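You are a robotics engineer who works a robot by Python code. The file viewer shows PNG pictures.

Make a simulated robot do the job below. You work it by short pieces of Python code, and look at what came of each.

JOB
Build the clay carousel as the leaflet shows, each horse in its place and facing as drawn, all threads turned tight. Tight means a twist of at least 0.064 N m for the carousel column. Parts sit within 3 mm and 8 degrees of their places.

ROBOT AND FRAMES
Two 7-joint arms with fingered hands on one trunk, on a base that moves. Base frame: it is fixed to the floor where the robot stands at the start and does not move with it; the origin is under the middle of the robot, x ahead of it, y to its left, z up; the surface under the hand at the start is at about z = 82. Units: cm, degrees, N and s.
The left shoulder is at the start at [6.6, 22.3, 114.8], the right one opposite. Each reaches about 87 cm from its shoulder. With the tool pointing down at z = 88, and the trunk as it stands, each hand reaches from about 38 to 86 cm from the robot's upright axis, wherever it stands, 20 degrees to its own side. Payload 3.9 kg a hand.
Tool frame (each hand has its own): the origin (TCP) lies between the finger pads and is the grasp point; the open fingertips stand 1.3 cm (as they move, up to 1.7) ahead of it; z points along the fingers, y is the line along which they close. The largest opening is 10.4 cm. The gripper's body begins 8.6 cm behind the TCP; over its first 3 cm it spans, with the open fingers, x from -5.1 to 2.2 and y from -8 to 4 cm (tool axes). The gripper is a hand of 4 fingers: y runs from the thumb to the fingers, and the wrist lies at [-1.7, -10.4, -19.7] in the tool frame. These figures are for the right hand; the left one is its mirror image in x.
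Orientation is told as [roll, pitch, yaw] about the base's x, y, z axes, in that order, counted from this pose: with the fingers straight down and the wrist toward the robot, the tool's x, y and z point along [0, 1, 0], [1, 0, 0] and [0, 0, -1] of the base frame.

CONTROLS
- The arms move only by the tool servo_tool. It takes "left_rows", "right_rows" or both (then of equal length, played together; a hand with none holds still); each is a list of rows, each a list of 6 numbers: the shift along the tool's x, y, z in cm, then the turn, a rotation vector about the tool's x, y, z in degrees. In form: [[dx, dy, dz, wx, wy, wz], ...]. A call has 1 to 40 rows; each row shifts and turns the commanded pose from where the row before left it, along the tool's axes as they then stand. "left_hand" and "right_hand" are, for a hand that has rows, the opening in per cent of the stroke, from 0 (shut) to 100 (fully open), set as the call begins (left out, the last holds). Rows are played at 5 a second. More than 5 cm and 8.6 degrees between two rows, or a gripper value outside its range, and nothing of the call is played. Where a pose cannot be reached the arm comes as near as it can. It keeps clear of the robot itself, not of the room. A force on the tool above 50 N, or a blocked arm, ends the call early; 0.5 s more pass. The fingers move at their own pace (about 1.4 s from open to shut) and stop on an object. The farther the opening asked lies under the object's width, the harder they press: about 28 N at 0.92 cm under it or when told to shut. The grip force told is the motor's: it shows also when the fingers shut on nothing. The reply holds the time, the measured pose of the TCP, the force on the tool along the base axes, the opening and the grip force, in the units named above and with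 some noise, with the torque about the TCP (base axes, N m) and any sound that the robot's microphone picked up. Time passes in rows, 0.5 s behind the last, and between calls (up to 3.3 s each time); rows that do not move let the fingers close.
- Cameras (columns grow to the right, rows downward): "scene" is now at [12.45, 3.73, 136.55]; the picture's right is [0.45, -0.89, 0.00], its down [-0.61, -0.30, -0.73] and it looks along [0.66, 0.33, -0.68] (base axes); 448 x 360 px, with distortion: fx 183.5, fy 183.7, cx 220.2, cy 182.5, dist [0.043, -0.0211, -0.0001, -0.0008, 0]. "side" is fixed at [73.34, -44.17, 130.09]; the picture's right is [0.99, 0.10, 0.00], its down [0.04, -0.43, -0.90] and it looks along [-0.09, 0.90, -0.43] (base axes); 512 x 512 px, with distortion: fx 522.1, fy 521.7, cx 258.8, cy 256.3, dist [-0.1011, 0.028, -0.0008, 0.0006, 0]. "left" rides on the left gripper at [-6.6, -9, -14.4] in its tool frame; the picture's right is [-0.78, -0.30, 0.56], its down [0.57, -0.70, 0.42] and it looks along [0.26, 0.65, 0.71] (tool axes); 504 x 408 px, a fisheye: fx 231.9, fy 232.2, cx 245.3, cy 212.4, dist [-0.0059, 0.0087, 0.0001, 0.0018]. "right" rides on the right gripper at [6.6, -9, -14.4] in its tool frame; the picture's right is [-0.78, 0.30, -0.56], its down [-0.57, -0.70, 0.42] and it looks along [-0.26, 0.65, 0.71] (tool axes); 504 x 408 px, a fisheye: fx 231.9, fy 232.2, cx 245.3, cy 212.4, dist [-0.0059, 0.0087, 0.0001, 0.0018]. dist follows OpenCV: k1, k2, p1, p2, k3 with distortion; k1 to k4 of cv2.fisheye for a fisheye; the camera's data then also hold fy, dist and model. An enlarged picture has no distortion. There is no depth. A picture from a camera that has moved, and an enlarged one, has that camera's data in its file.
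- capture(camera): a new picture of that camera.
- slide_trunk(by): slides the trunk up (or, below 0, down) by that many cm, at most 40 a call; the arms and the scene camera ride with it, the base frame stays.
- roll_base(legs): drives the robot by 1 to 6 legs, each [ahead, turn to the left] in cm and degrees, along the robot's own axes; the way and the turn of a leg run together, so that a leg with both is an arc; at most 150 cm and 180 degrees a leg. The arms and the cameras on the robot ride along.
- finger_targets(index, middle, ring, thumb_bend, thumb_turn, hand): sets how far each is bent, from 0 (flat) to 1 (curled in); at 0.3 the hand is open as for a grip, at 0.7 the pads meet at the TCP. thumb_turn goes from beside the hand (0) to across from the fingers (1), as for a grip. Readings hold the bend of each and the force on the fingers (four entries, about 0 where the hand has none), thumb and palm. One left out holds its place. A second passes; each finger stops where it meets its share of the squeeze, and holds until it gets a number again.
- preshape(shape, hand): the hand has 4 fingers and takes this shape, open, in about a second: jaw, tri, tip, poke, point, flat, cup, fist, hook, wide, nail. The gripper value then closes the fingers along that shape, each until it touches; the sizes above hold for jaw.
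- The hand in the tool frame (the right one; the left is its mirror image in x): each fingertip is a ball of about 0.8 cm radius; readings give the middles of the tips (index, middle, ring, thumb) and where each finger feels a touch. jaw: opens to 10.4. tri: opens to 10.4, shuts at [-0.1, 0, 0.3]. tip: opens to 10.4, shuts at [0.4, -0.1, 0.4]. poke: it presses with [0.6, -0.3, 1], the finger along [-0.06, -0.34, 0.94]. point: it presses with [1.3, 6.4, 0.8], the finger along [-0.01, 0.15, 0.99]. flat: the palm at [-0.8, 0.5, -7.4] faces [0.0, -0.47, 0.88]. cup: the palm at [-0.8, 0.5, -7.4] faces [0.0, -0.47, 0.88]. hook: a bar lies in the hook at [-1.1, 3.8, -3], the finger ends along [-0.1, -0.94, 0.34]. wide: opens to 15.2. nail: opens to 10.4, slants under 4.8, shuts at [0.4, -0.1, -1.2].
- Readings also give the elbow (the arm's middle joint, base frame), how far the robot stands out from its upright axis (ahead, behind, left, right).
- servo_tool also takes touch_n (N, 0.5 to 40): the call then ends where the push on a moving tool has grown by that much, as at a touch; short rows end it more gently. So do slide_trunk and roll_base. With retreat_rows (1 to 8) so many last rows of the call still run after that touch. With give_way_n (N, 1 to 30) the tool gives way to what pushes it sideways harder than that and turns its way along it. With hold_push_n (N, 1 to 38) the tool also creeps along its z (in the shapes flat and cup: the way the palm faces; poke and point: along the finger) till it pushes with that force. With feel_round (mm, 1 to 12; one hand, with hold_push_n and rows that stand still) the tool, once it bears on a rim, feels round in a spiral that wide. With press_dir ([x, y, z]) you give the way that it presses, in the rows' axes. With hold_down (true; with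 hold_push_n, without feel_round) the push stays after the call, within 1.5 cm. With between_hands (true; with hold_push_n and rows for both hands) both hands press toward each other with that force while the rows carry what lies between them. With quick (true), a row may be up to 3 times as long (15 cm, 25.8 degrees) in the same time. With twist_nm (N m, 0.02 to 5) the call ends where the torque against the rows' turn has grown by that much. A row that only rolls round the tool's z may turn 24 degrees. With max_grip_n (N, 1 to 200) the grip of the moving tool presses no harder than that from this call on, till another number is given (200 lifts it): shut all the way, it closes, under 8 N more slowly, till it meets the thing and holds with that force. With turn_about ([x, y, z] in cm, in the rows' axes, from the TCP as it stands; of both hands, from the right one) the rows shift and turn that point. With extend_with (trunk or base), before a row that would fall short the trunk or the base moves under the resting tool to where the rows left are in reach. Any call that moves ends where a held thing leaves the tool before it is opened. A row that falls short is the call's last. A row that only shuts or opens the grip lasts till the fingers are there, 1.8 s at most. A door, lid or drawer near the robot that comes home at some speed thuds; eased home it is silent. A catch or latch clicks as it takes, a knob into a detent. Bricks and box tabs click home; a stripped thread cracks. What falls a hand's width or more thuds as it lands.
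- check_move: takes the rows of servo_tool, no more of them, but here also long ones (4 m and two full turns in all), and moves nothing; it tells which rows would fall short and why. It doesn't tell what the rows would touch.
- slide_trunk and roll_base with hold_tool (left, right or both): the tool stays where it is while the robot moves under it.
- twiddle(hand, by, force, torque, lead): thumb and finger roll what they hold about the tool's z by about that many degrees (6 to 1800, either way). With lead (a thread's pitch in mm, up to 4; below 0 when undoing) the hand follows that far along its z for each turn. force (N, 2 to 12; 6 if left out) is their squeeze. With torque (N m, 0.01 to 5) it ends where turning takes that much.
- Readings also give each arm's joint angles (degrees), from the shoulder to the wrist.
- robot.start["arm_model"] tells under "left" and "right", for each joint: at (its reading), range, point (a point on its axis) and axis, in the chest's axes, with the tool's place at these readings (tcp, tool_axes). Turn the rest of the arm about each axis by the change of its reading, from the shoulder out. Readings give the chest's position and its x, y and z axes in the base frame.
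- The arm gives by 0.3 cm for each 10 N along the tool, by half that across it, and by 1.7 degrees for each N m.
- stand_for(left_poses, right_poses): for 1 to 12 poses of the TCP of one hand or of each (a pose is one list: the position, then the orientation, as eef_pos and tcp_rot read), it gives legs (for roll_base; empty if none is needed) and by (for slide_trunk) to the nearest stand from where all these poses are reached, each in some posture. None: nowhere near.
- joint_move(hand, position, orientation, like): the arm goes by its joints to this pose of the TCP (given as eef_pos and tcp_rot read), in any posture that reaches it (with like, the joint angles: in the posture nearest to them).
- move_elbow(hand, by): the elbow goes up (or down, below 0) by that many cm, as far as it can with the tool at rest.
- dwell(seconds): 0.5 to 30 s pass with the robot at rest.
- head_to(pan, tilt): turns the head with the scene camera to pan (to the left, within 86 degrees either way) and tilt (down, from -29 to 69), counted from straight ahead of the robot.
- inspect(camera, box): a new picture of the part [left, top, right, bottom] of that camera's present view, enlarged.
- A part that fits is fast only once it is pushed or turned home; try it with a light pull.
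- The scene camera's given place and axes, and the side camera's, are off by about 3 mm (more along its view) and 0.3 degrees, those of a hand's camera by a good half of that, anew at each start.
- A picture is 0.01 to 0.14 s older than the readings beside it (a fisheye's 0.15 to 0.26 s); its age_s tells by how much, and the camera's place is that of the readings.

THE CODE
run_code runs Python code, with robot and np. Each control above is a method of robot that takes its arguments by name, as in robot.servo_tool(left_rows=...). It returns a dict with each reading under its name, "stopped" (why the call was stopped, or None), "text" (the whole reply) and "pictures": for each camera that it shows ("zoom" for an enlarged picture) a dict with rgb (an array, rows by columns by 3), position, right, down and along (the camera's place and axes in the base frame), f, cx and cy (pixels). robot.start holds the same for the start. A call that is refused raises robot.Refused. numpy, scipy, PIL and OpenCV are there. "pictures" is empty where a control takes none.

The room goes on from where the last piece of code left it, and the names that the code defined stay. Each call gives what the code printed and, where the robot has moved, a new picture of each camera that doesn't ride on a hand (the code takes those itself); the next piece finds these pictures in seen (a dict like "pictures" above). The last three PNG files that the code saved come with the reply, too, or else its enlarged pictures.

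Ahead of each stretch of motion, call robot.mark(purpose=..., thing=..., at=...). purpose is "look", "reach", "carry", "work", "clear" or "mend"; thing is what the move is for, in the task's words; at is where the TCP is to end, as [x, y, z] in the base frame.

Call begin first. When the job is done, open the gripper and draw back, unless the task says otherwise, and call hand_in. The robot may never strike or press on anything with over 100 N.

Request:
begin()

```text
The code runs in /workdir/runs/start0.
clock: 0.0
left_eef_pos: [38.06, 47.15, 107.44]
left_tcp_rot: [0.0, 0.0, 0.0]
left_contact_force: [0.5, -0.2, 1.1]
left_moment: [-0.02, 0.0, 0.0]
left_grip_width: 10.39
left_grip_force: 0.1
left_shape: jaw
left_bend: [0.3, 0.3, 0.3, 0.3, 0.98]
left_finger forces: [0.0, 0.1, 0.0, 0.0, 0.1, 0.1]
left_fingertips: [[-1.25, 5.93, 0.21], [1.08, 5.99, 0.43], [3.48, 5.94, 0.01], [0.06, -5.98, 0.09]]
left_joint angles: [-11.8, 56.6, 51.9, 133.1, 75.4, -102.9, 13.2]
left_elbow: [4.26, 47.46, 100.78]
right_eef_pos: [60.59, 3.99, 106.21]
right_tcp_rot: [0.1, -0.1, -0.1]
right_contact_force: [-0.5, 1.3, 0.1]
right_moment: [0.0, 0.01, 0.01]
right_grip_width: 10.33
right_grip_force: 0.1
right_shape: jaw
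right_bend: [0.3, 0.3, 0.3, 0.3, 0.98]
right_finger forces: [0.0, 0.0, 0.1, 0.0, 0.0, 0.0]
right_fingertips: [[1.27, 5.92, 0.34], [-1.08, 6.04, 0.4], [-3.52, 5.92, 0.02], [0.07, -5.99, 0.09]]
right_joint angles: [95.1, 40.4, -67.4, 82.2, -112.6, 82.3, -117.8]
right_elbow: [36.34, -28.97, 123.01]
trunk travel left (down, up): [-60.0, 34.0]
robot x, y, heading: [0.25, -0.25, 0.1]
stands out: [68.2, 23.5, 54.6, 35.8]
chest position: [0.04, -0.11, 114.73]
chest axes: [[1.0, 0.0, -0.0002], [0.0, 1.0, -0.0002], [0.0002, 0.0002, 1.0]]
head pan, tilt: [26.6, 42.8]
at 0 s; pictures: scene, side
```

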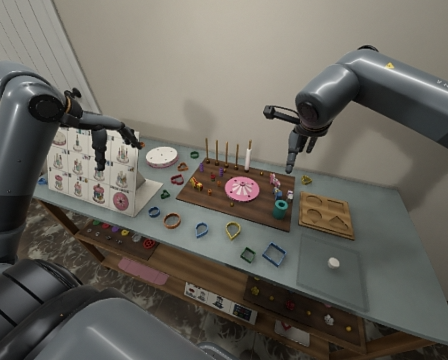

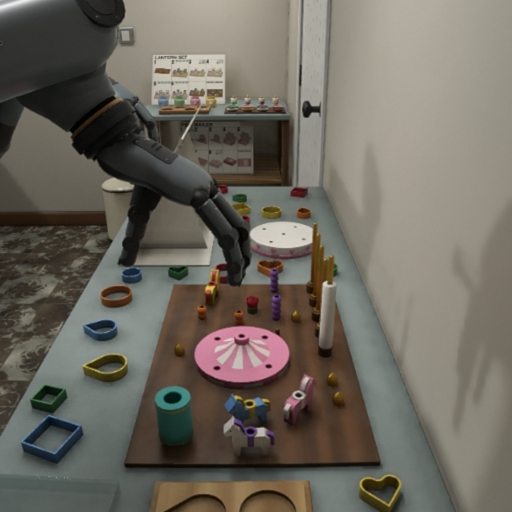

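```python
from PIL import Image
import cv2
def save(p,name):
    Image.fromarray(p['rgb']).save(name)
r=robot.inspect(camera='scene',box=[40,115,150,225]); z=r['pictures']['zoom']; save(z,'a.png'); print({k:v for k,v in z.items() if k!='rgb'}, z['rgb'].shape)
r=robot.inspect(camera='scene',box=[170,125,310,235]); z=r['pictures']['zoom']; save(z,'b.png')
r=robot.inspect(camera='side',box=[130,210,390,470]); z=r['pictures']['zoom']; save(z,'c.png')
print(robot.start.keys()); print(robot.start['arm_model'])
```

```text
{'position': array([ 12.45,   3.73, 136.55]), 'right': array([ 4.470e-01, -8.945e-01,  1.000e-04]), 'down': array([-0.6077, -0.3037, -0.7338]), 'along': array([ 0.6564,  0.328 , -0.6793]), 'f': 604.4, 'cx': 628.1, 'cy': 219.7, 'age_s': 0.039} (358, 448, 3)
dict_keys(['stopped', 'text', 'clock', 'left_eef_pos', 'left_tcp_rot', 'left_contact_force', 'left_moment', 'left_grip_width', 'left_grip_force', 'left_shape', 'left_bend', 'left_finger forces', 'left_fingertips', 'left_joint angles', 'left_elbow', 'right_eef_pos', 'right_tcp_rot', 'right_contact_force', 'right_moment', 'right_grip_width', 'right_grip_force', 'right_shape', 'right_bend', 'right_finger forces', 'right_fingertips', 'right_joint angles', 'right_elbow', 'trunk travel left (down, up)', 'robot x, y, heading', 'stands out', 'chest position', 'chest axes', 'head pan, tilt', 'pictures', 'arm_model'])
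{'left': {'at': [-11.81, 56.61, 51.87, 133.15, 75.4, -102.89, 13.19], 'range': [[-66.0, 170.0], [-23.0, 147.0], [-147.0, 147.0], [2.0, 144.0], [-164.0, 164.0], [-115.0, 115.0], [-172.0, 172.0]], 'point': [[6.98, 15.34, 0.01], [6.56, 22.27, 0.05], [5.19, 29.48, -4.58], [4.1, 47.69, -13.84], [12.0, 48.03, -5.75], [27.57, 48.87, 12.46], [30.88, 48.87, 8.07]], 'axis': [[0.0, -0.9553, -0.2957], [0.9789, 0.0605, -0.1953], [0.158, -0.8302, 0.5346], [0.6898, -0.2946, -0.6614], [-0.6235, 0.2225, -0.7495], [-0.1822, -0.9736, -0.1375], [-0.602, -0.0001, 0.7985]], 'slides': [False, False, False, False, False, False, False], 'tcp': [38.02, 47.19, -7.19], 'tool_axes': [[-0.0001, 1.0, 0.0001], [1.0, 0.0001, 0.0002], [0.0002, 0.0001, -1.0]]}, 'right': {'at': [95.05, 40.43, -67.41, 82.23, -112.62, 82.25, -117.78], 'range': [[-66.0, 170.0], [-23.0, 147.0], [-147.0, 147.0], [2.0, 144.0], [-164.0, 164.0], [-115.0, 115.0], [-172.0, 172.0]], 'point': [[6.98, -15.37, 0.01], [9.03, -21.66, 2.14], [16.97, -24.72, 3.82], [36.48, -29.09, 8.18], [43.95, -20.95, 10.56], [50.02, 2.24, 11.23], [53.33, 2.24, 6.84]], 'axis': [[0.0, -0.9554, 0.2954], [0.0882, -0.2942, -0.9517], [0.9153, -0.353, 0.194], [-0.2324, -0.0695, 0.9701], [0.4497, 0.8767, 0.1705], [-0.7067, 0.466, -0.5324], [0.6019, 0.0003, -0.7986]], 'slides': [False, False, False, False, False, False, False], 'tcp': [60.47, 3.93, -8.42], 'tool_axes': [[-0.0002, 1.0, 0.0003], [1.0, 0.0002, 0.0001], [0.0001, 0.0003, -1.0]]}}
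at 0 s; pictures: a.png, b.png, c.png
```

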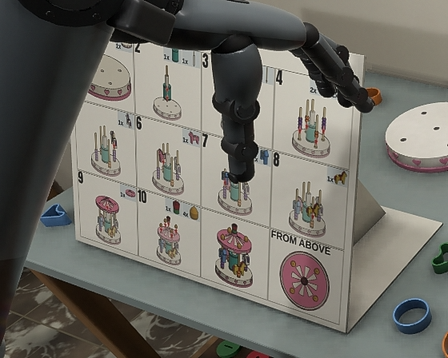

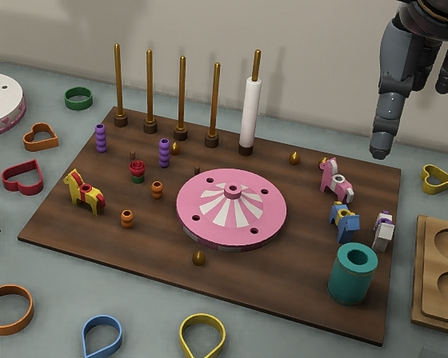

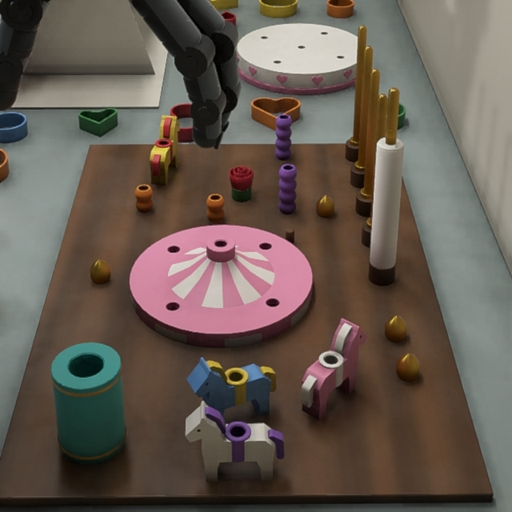

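```python
r=robot.capture(camera='left'); save(r['pictures']['left'],'a.png'); print({k:v for k,v in r['pictures']['left'].items() if k!='rgb'})
r=robot.capture(camera='right'); save(r['pictures']['right'],'b.png')
r=robot.inspect(camera='scene',box=[45,150,115,206]); z=r['pictures']['zoom']; 
Image.fromarray(z['rgb']).resize((896,720),Image.LANCZOS).save('c.png')
```

```text
{'position': array([ 29.04,  40.6 , 121.91]), 'right': array([-0.2961, -0.7752, -0.558 ]), 'down': array([-0.7019,  0.5728, -0.4234]), 'along': array([ 0.6478,  0.2663, -0.7137]), 'f': 231.9, 'cx': 245.3, 'cy': 212.4, 'fy': 232.2, 'dist': array([-0.0059,  0.0087,  0.0001,  0.0018]), 'model': 'fisheye', 'age_s': 0.242}
at 0 s; pictures: a.png, b.png, c.png
```

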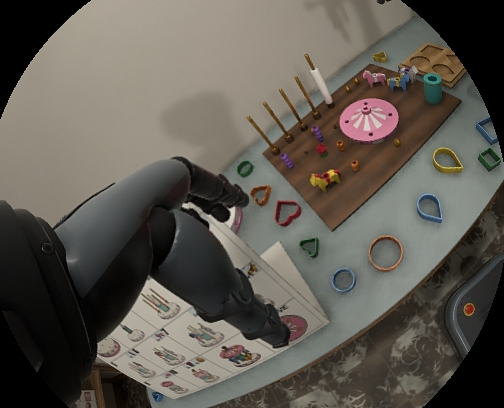

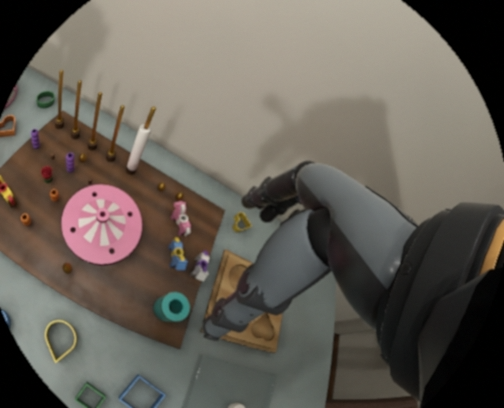

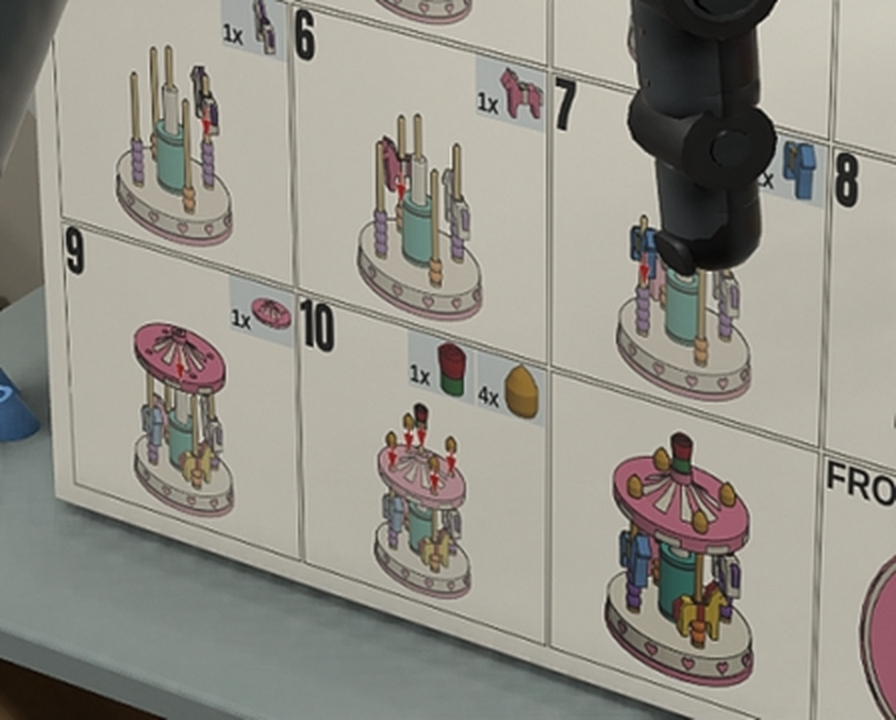

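```python
open('/workdir/h.py','w').write('''
import numpy as np, cv2
from PIL import Image
from scipy.spatial.transform import Rotation as Rot
def save(p,name,s=1):
    im=Image.fromarray(p['rgb'] if isinstance(p,dict) else p)
    if s!=1: im=im.resize((int(im.width*s),int(im.height*s)),Image.LANCZOS)
    im.save(name)
def Kmat(p): return np.array([[p['f'],0,p['cx']],[0,p.get('fy',p['f']),p['cy']],[0,0,1.]])
def ray(p,u,v):
    K=Kmat(p); pt=np.array([[[u,v]]],float)
    if p.get('dist') is None: x,y=(u-K[0,2])/K[0,0],(v-K[1,2])/K[1,1]
    elif p.get('model')=='fisheye': x,y=cv2.fisheye.undistortPoints(pt,K,np.array(p['dist'],float))[0,0]
    else: x,y=cv2.undistortPoints(pt,K,np.array(p['dist'],float))[0,0]
    d=x*p['right']+y*p['down']+p['along']
    return np.array(p['position'],float),d/np.linalg.norm(d)
def proj(p,X):
    X=np.atleast_2d(np.array(X,float))-p['position']
    c=np.stack([X@p['right'],X@p['down'],X@p['along']],1); K=Kmat(p)
    if p.get('dist') is None: o=np.stack([K[0,0]*c[:,0]/c[:,2]+K[0,2],K[1,1]*c[:,1]/c[:,2]+K[1,2]],1)
    elif p.get('model')=='fisheye': o=cv2.fisheye.projectPoints(c[None],np.zeros(3),np.zeros(3),K,np.array(p['dist'],float))[0][0]
    else: o=cv2.projectPoints(c,np.zeros(3),np.zeros(3),K,np.array(p['dist'],float))[0][:,0]
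    return o
def onz(p,u,v,z):
    o,d=ray(p,u,v); return o+d*(z-o[2])/d[2]
def tri(*obs):
    A=np.zeros((3,3)); b=np.zeros(3); R=[]
    for p,u,v in obs:
        o,d=ray(p,u,v); M=np.eye(3)-np.outer(d,d); A+=M; b+=M@o; R.append((o,M))
    X=np.linalg.solve(A,b)
    return X.round(2),[round(float(np.linalg.norm(M@(X-o))),2) for o,M in R]
R0=np.array([[0,1,0],[1,0,0],[0,0,-1.]]).T
def rpy2R(r): return Rot.from_euler('xyz',r,degrees=True).as_matrix()@R0
def R2rpy(R): return Rot.from_matrix(R@R0.T).as_euler('xyz',degrees=True)
''')
exec(open('/workdir/h.py').read())
np.set_printoptions(precision=2,suppress=True,linewidth=150)
print({k:v for k,v in robot.start['pictures']['scene'].items() if k!='rgb'})
r=robot.inspect(camera='left',box=[90,270,200,360]); save(r['pictures']['zoom'],'a.png',2)
r=robot.inspect(camera='scene',box=[50,120,120,176]); save(r['pictures']['zoom'],'b.png',2)
r=robot.inspect(camera='scene',box=[85,130,150,182]); save(r['pictures']['zoom'],'c.png',2)
```

```text
{'position': array([ 12.45,   3.73, 136.55]), 'right': array([ 0.45, -0.89,  0.  ]), 'down': array([-0.61, -0.3 , -0.73]), 'along': array([ 0.66,  0.33, -0.68]), 'f': 183.5, 'cx': 220.2, 'cy': 182.5, 'fy': 183.7, 'dist': array([ 0.04, -0.02, -0.  , -0.  ,  0.  ]), 'model': 'radial', 'age_s': 0.039}
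at 0 s; pictures: a.png, b.png, c.png
```

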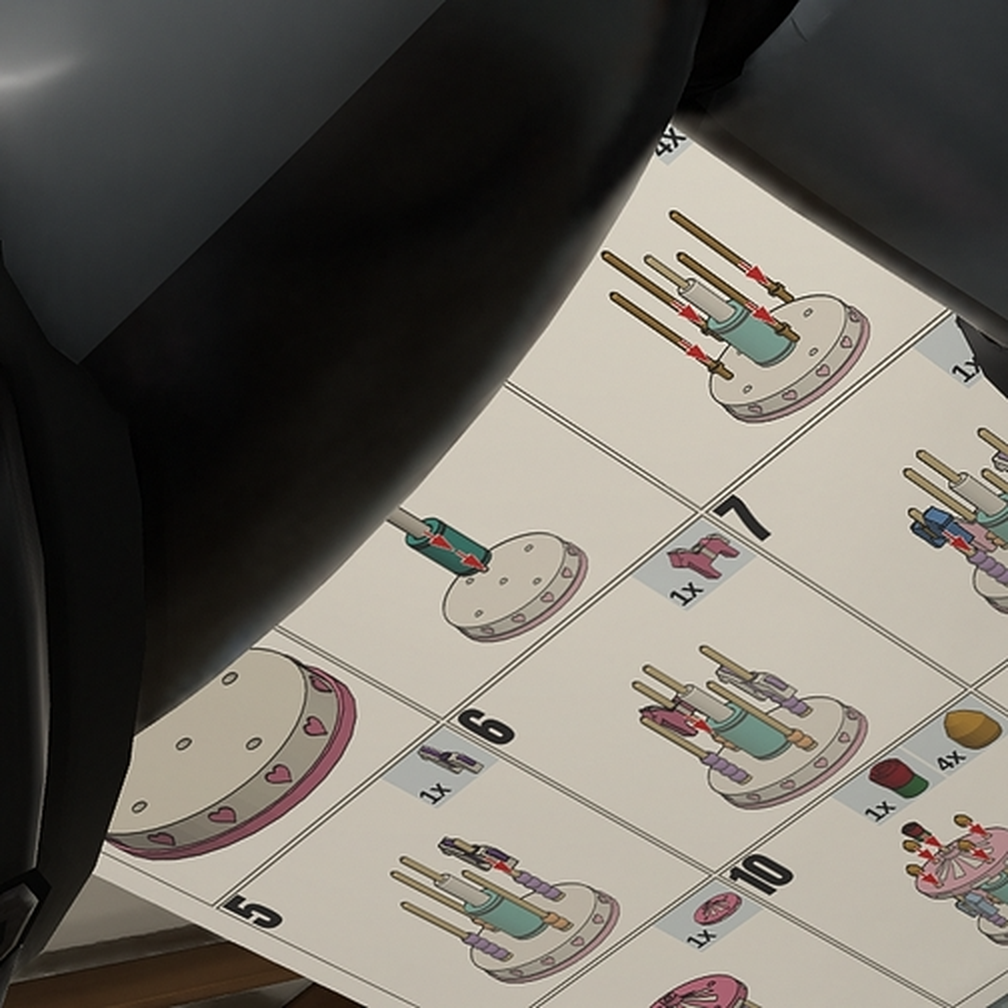

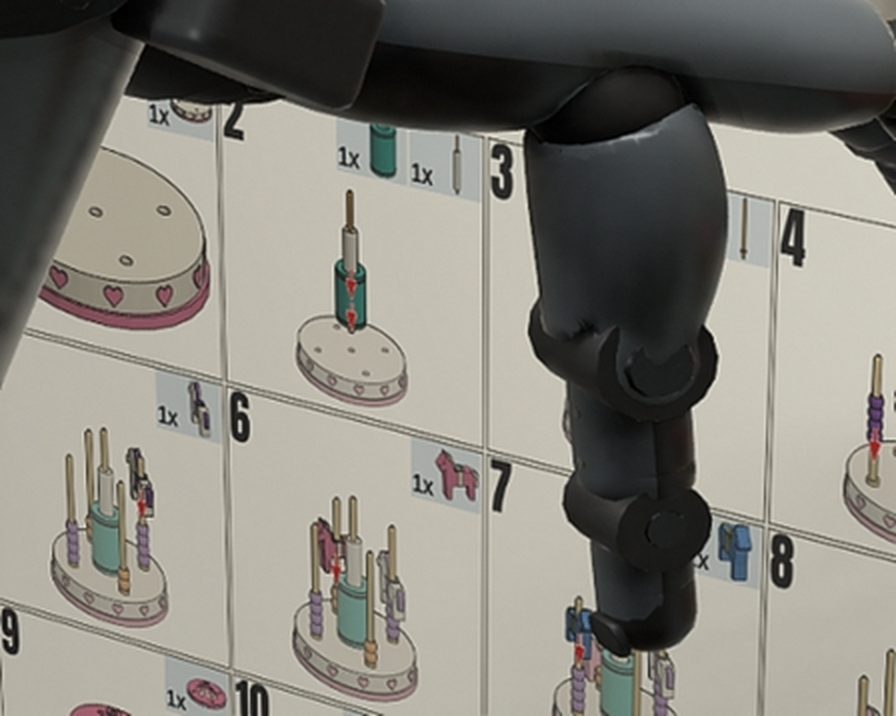

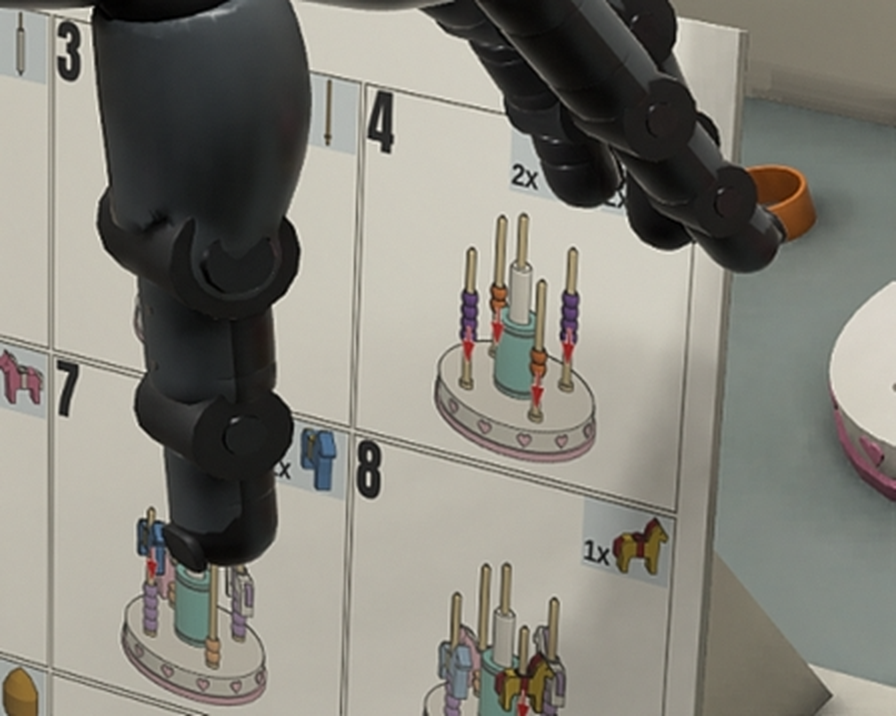

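```python
r=robot.inspect(camera='scene',box=[86,172,140,215]); save(r['pictures']['zoom'],'a.png',2.5); print(r['pictures']['zoom']['f'])
r=robot.inspect(camera='left',box=[205,315,285,385]); save(r['pictures']['zoom'],'b.png',2);print(r['pictures']['zoom']['f'])
r=robot.inspect(camera='left',box=[125,320,205,395]); save(r['pictures']['zoom'],'c.png',2)
```

```text
1543.6
1099.2
at 0 s; pictures: a.png, b.png, c.png
```

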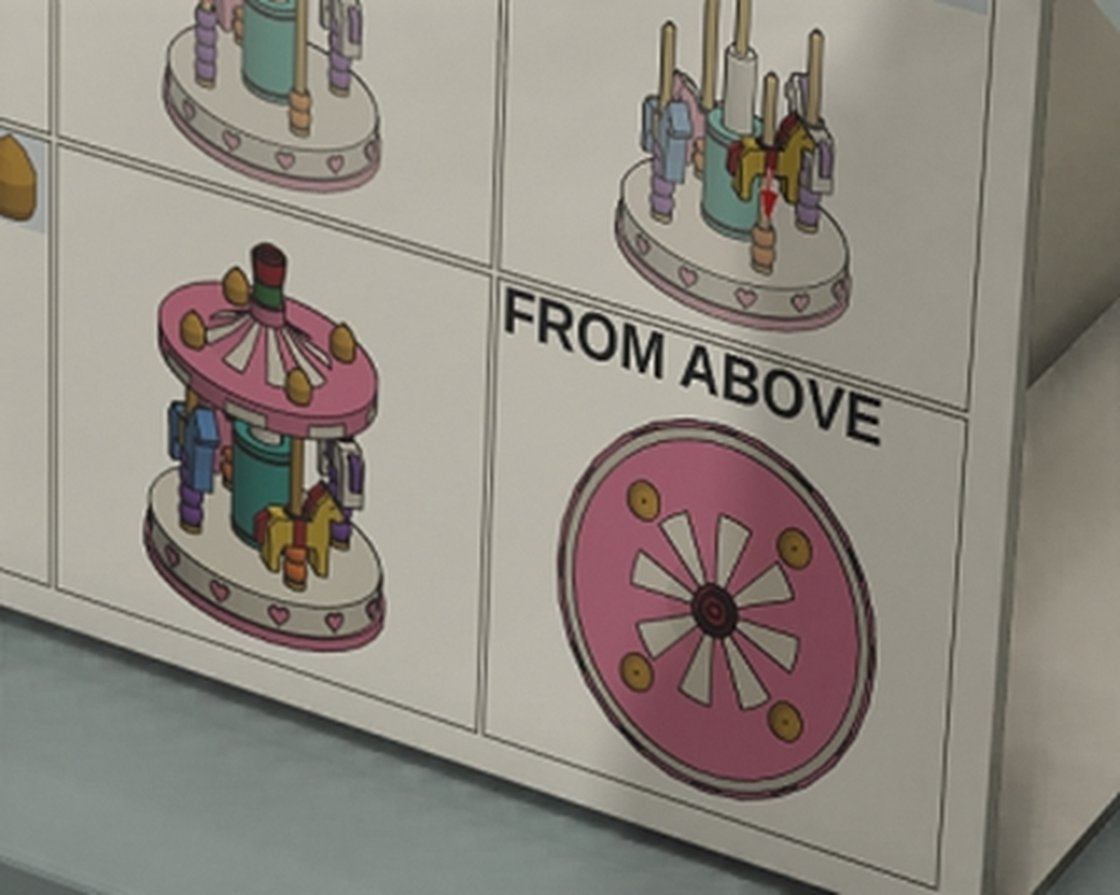

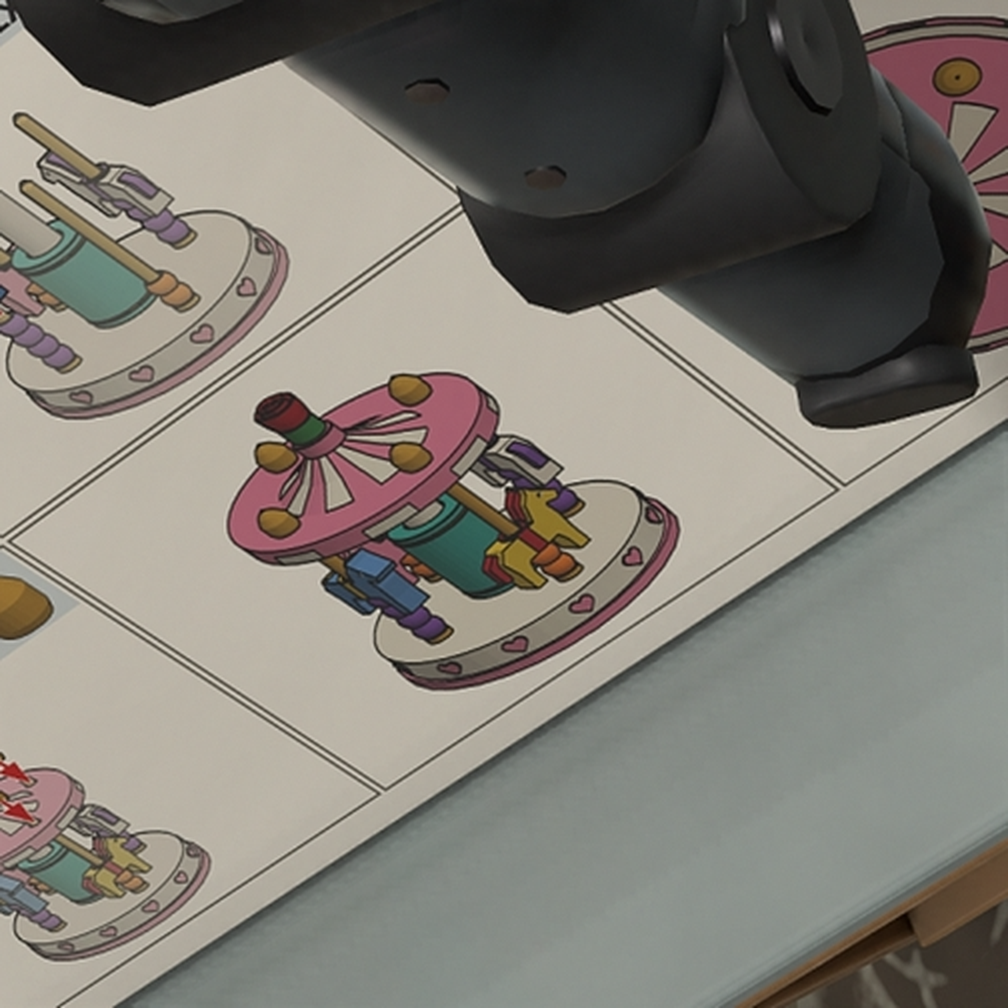

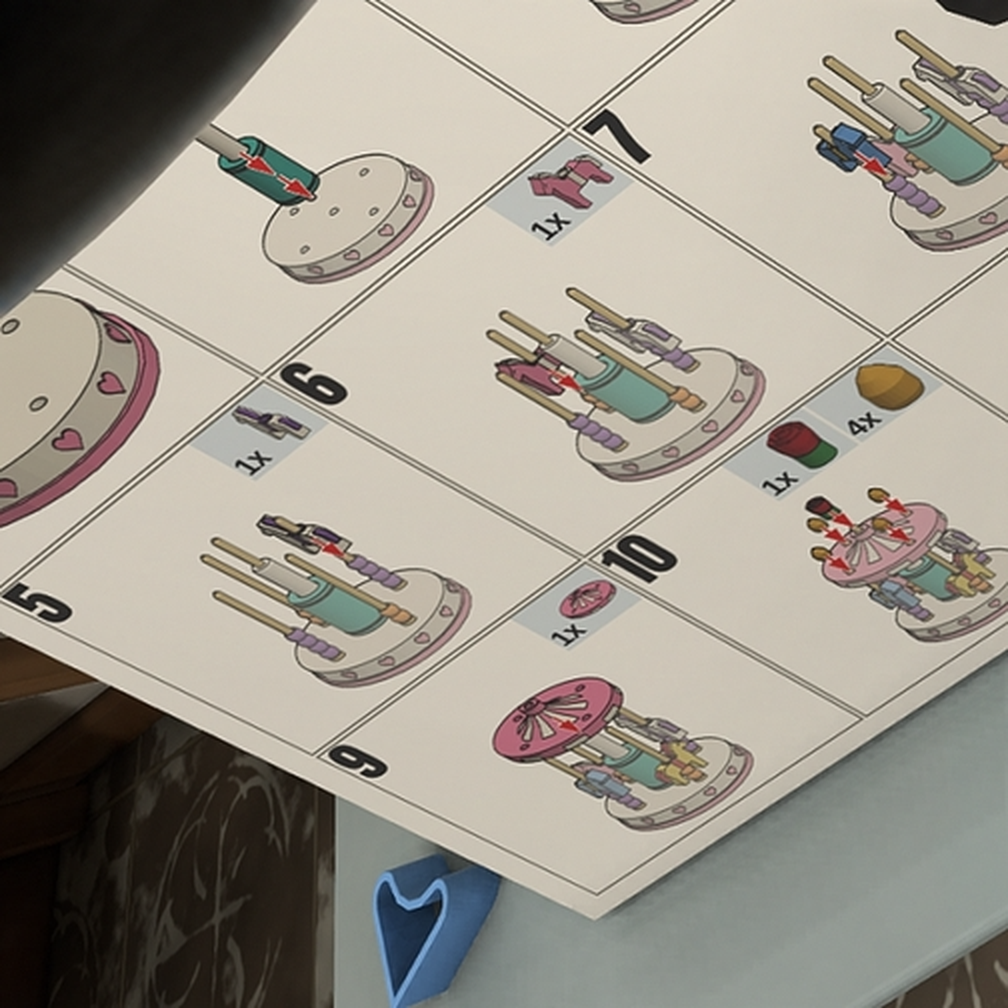

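```python
Z={}
def zoom(cam,box,name=None,s=2,key=None):
    p=robot.inspect(camera=cam,box=box)['pictures']['zoom']
    if s!=1:
        im=cv2.resize(p['rgb'],None,fx=s,fy=s,interpolation=cv2.INTER_LANCZOS4)
        p=dict(p); p['rgb']=im; p['f']=p['f']*s; p['cx']=(p['cx']+.5)*s-.5; p['cy']=(p['cy']+.5)*s-.5
    if name: save(p,name+'.png'); Z[key or name]=p
    return p
zoom('side',[235,195,335,295],'a',key='base_side')
zoom('scene',[135,135,190,179],'b',key='base_scene')
zoom('side',[270,215,360,365],'c',key='poles_side')
for k in Z: print(k,Z[k]['rgb'].shape,Z[k]['f'],Z[k]['cx'],Z[k]['cy'])
```

```text
base_side (1024, 1024, 3) 5326.2 243.7 627.7
base_scene (716, 896, 3) 3001.6 1384.5 773.9
poles_side (1024, 1024, 3) 3534.8 128.9 281.5
at 0 s; pictures: a.png, b.png, c.png
```

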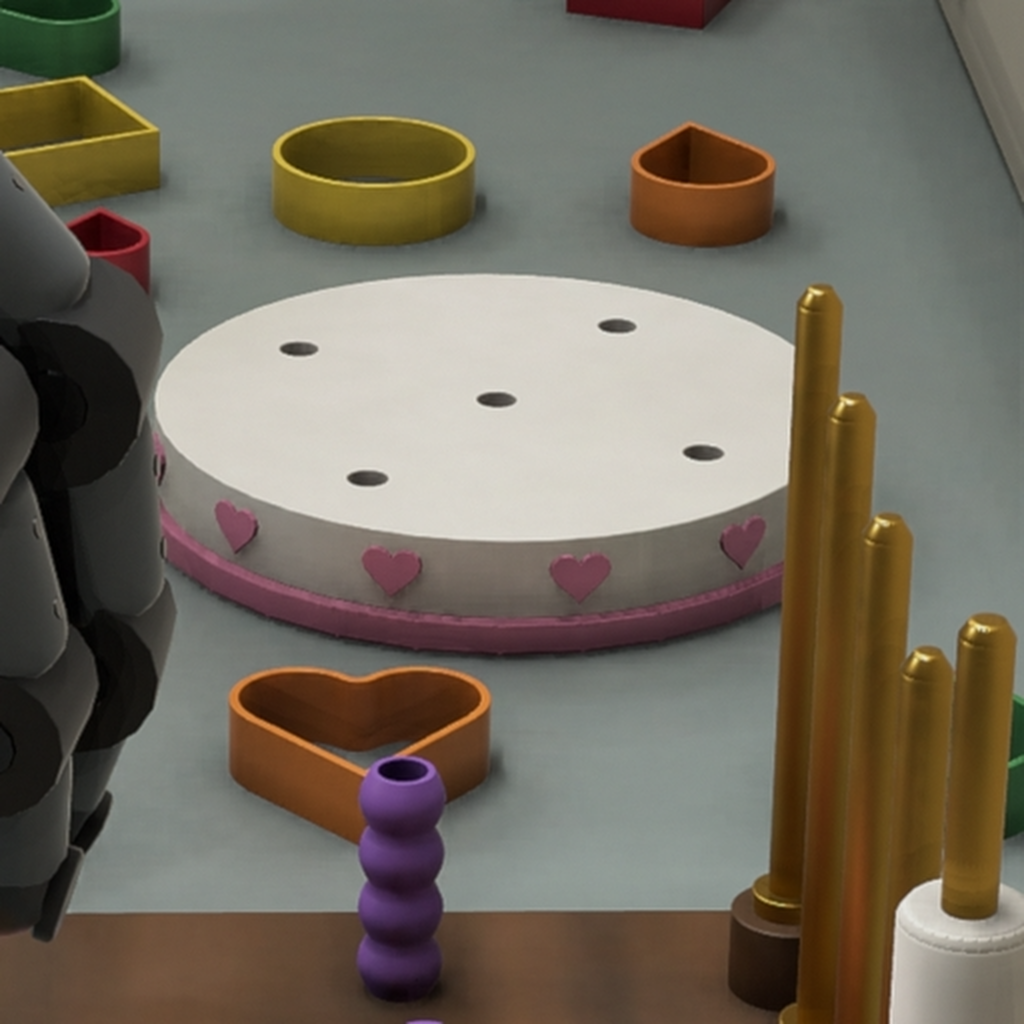

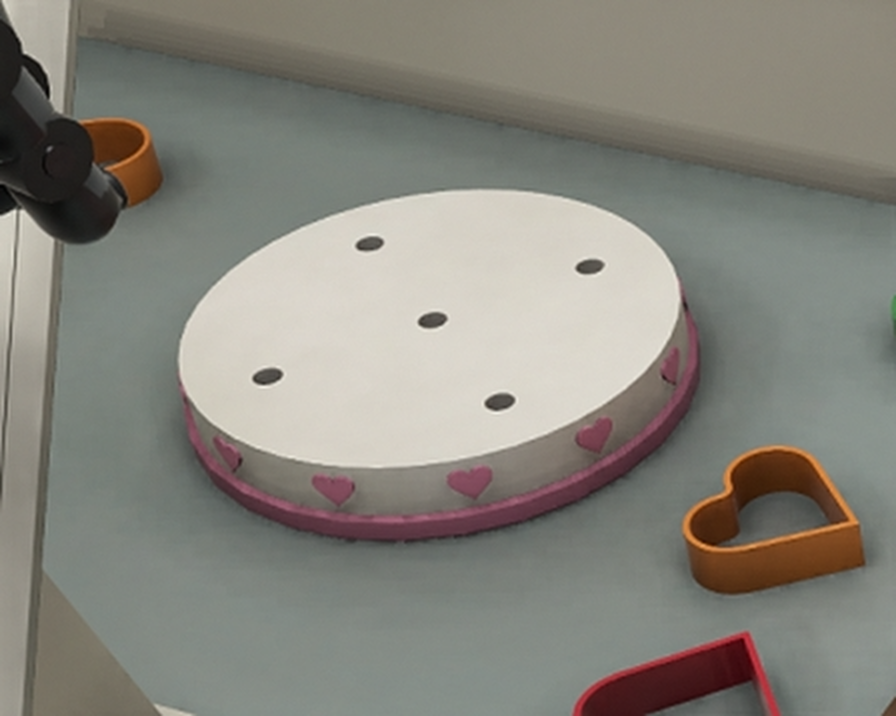

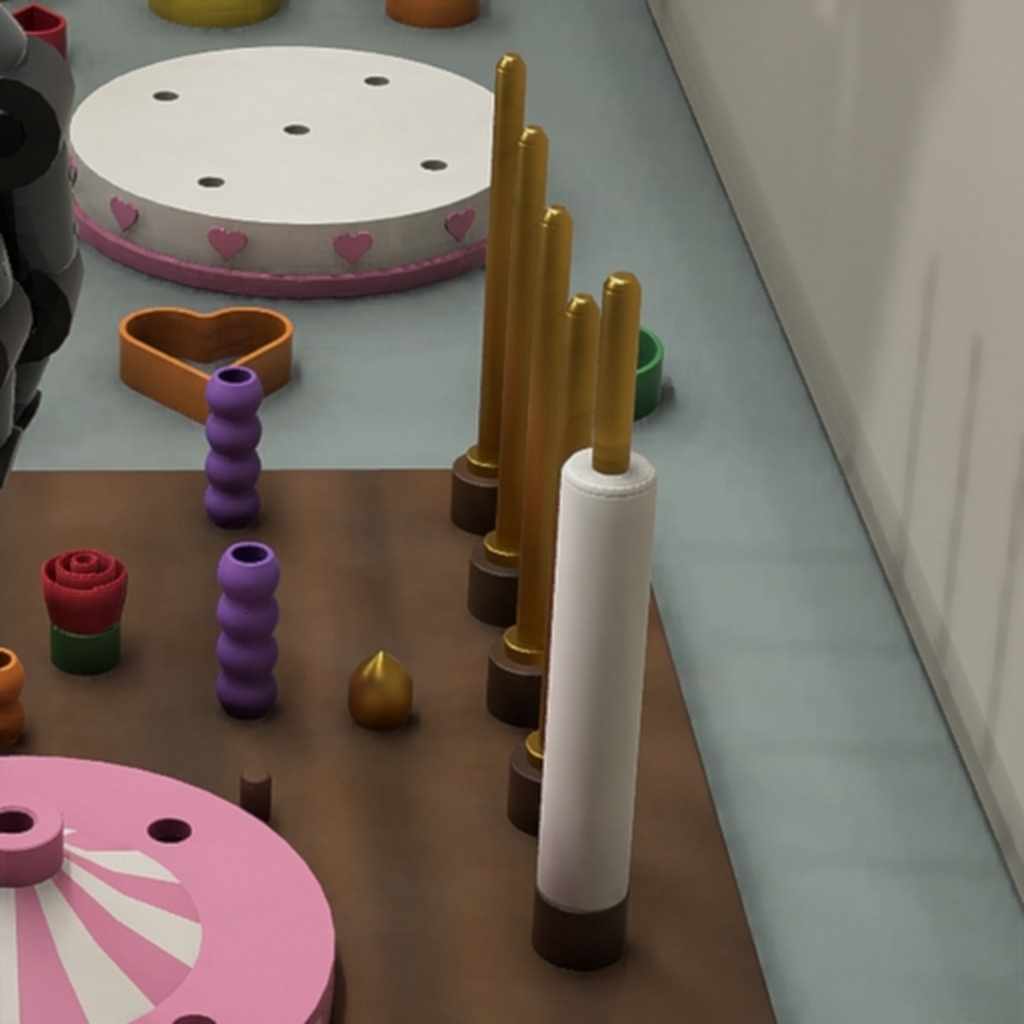

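```python
zoom('side',[165,255,315,365],'a',key='mid_side')
zoom('side',[145,355,285,470],'b',key='near_side')
zoom('side',[250,340,370,440],'c',key='near2_side')
S=Z['base_side'];C=Z['base_scene']
for n,a,b in [('c',(496,399),(432,320)),('h1',(299,349),(369,243)),('h2',(617,326),(590,266)),('h3',(703,452),(499,401)),('h4',(367,478),(267,376))]:
    print(n,tri((S,*a),(C,*b)))
print('alt')
for n,a,b in [('h1',(299,349),(267,376)),('h2',(617,326),(369,243)),('h3',(703,452),(590,266)),('h4',(367,478),(499,401))]:
    print(n,tri((S,*a),(C,*b)))
```

```text
c (array([67.88, 63.85, 84.53]), [0.06, 0.06])
h1 (array([64.32, 61.66, 88.08]), [1.67, 1.67])
h2 (array([70.26, 59.29, 87.39]), [0.77, 0.77])
h3 (array([71.62, 65.65, 80.83]), [1.83, 1.83])
h4 (array([65.1 , 68.5 , 81.51]), [1.09, 1.09])
alt
h1 (array([63.31, 66.25, 84.57]), [0.08, 0.08])
h2 (array([70.36, 68.42, 84.53]), [0.07, 0.07])
h3 (array([72.47, 61.43, 84.5 ]), [0.05, 0.05])
h4 (array([65.41, 59.3 , 84.54]), [0.08, 0.08])
at 0 s; pictures: a.png, b.png, c.png
```

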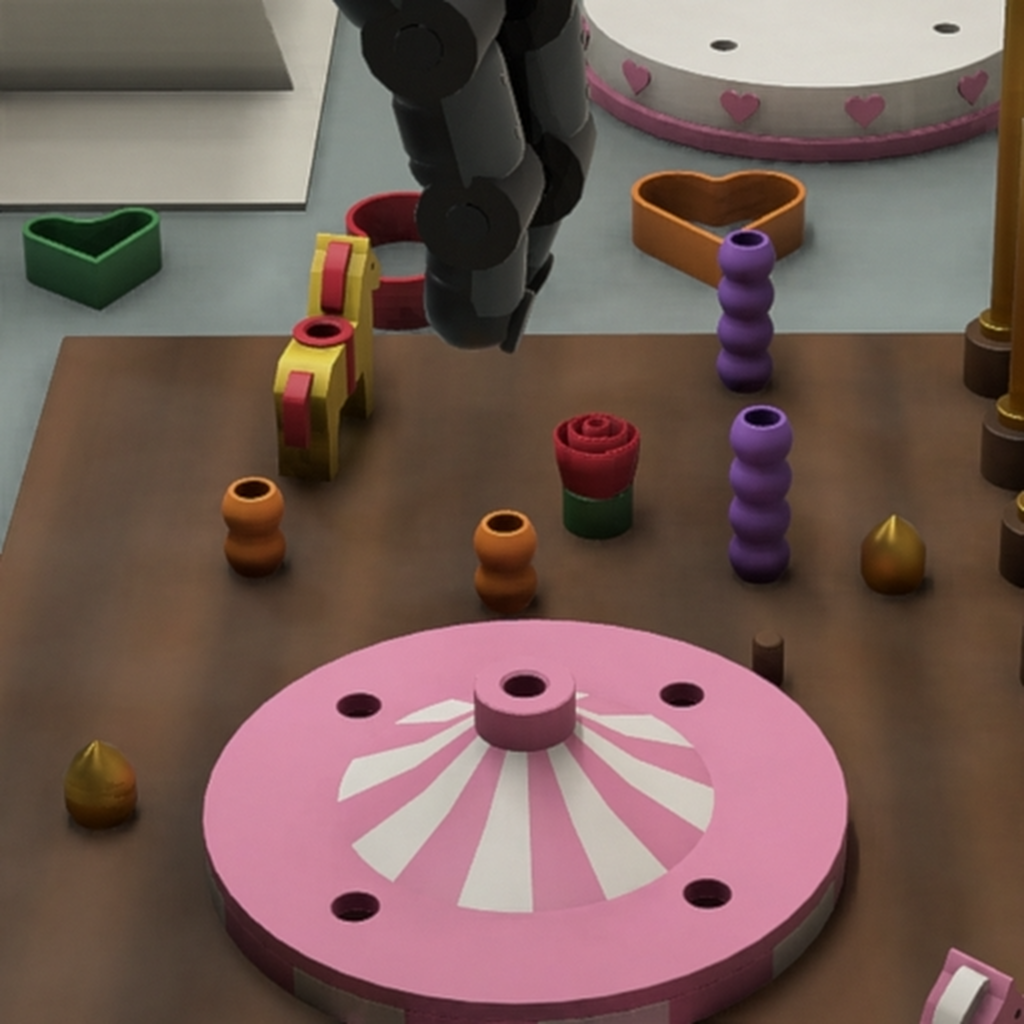

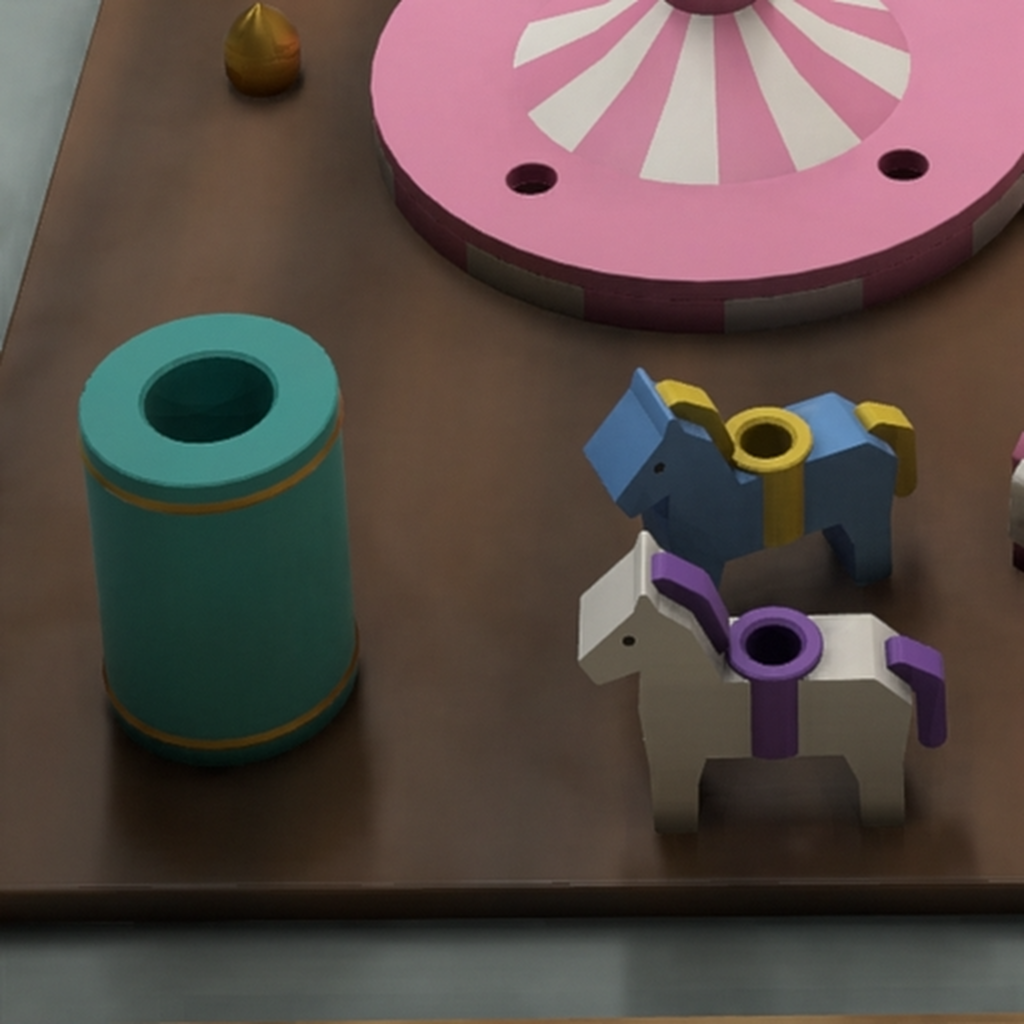

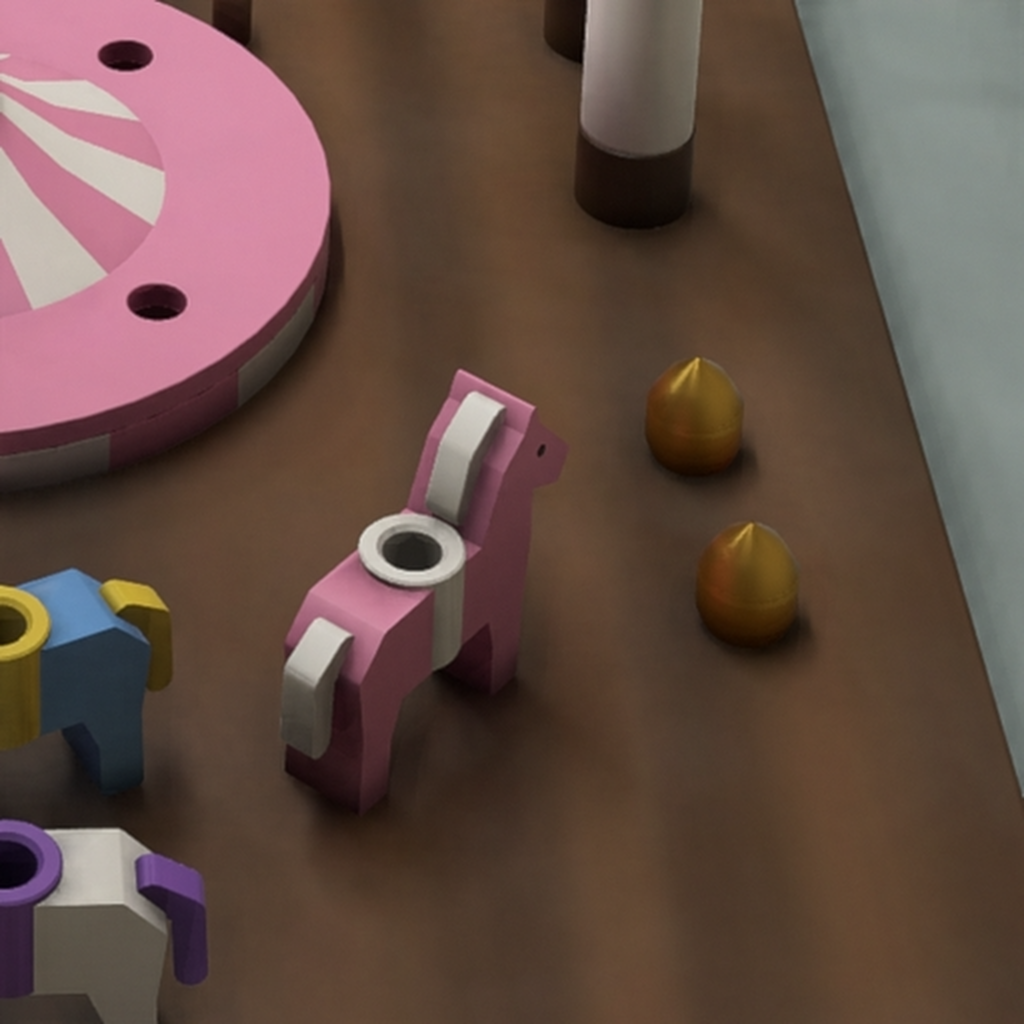

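```python
zoom('scene',[180,155,245,207],'a',key='left_scene',s=2.4)
zoom('scene',[195,130,260,182],'b',key='poles_scene',s=2.4)
zoom('scene',[240,165,305,222],'c',key='right_scene',s=2.4)
```

```text
at 0 s; pictures: a.png, b.png, c.png
```

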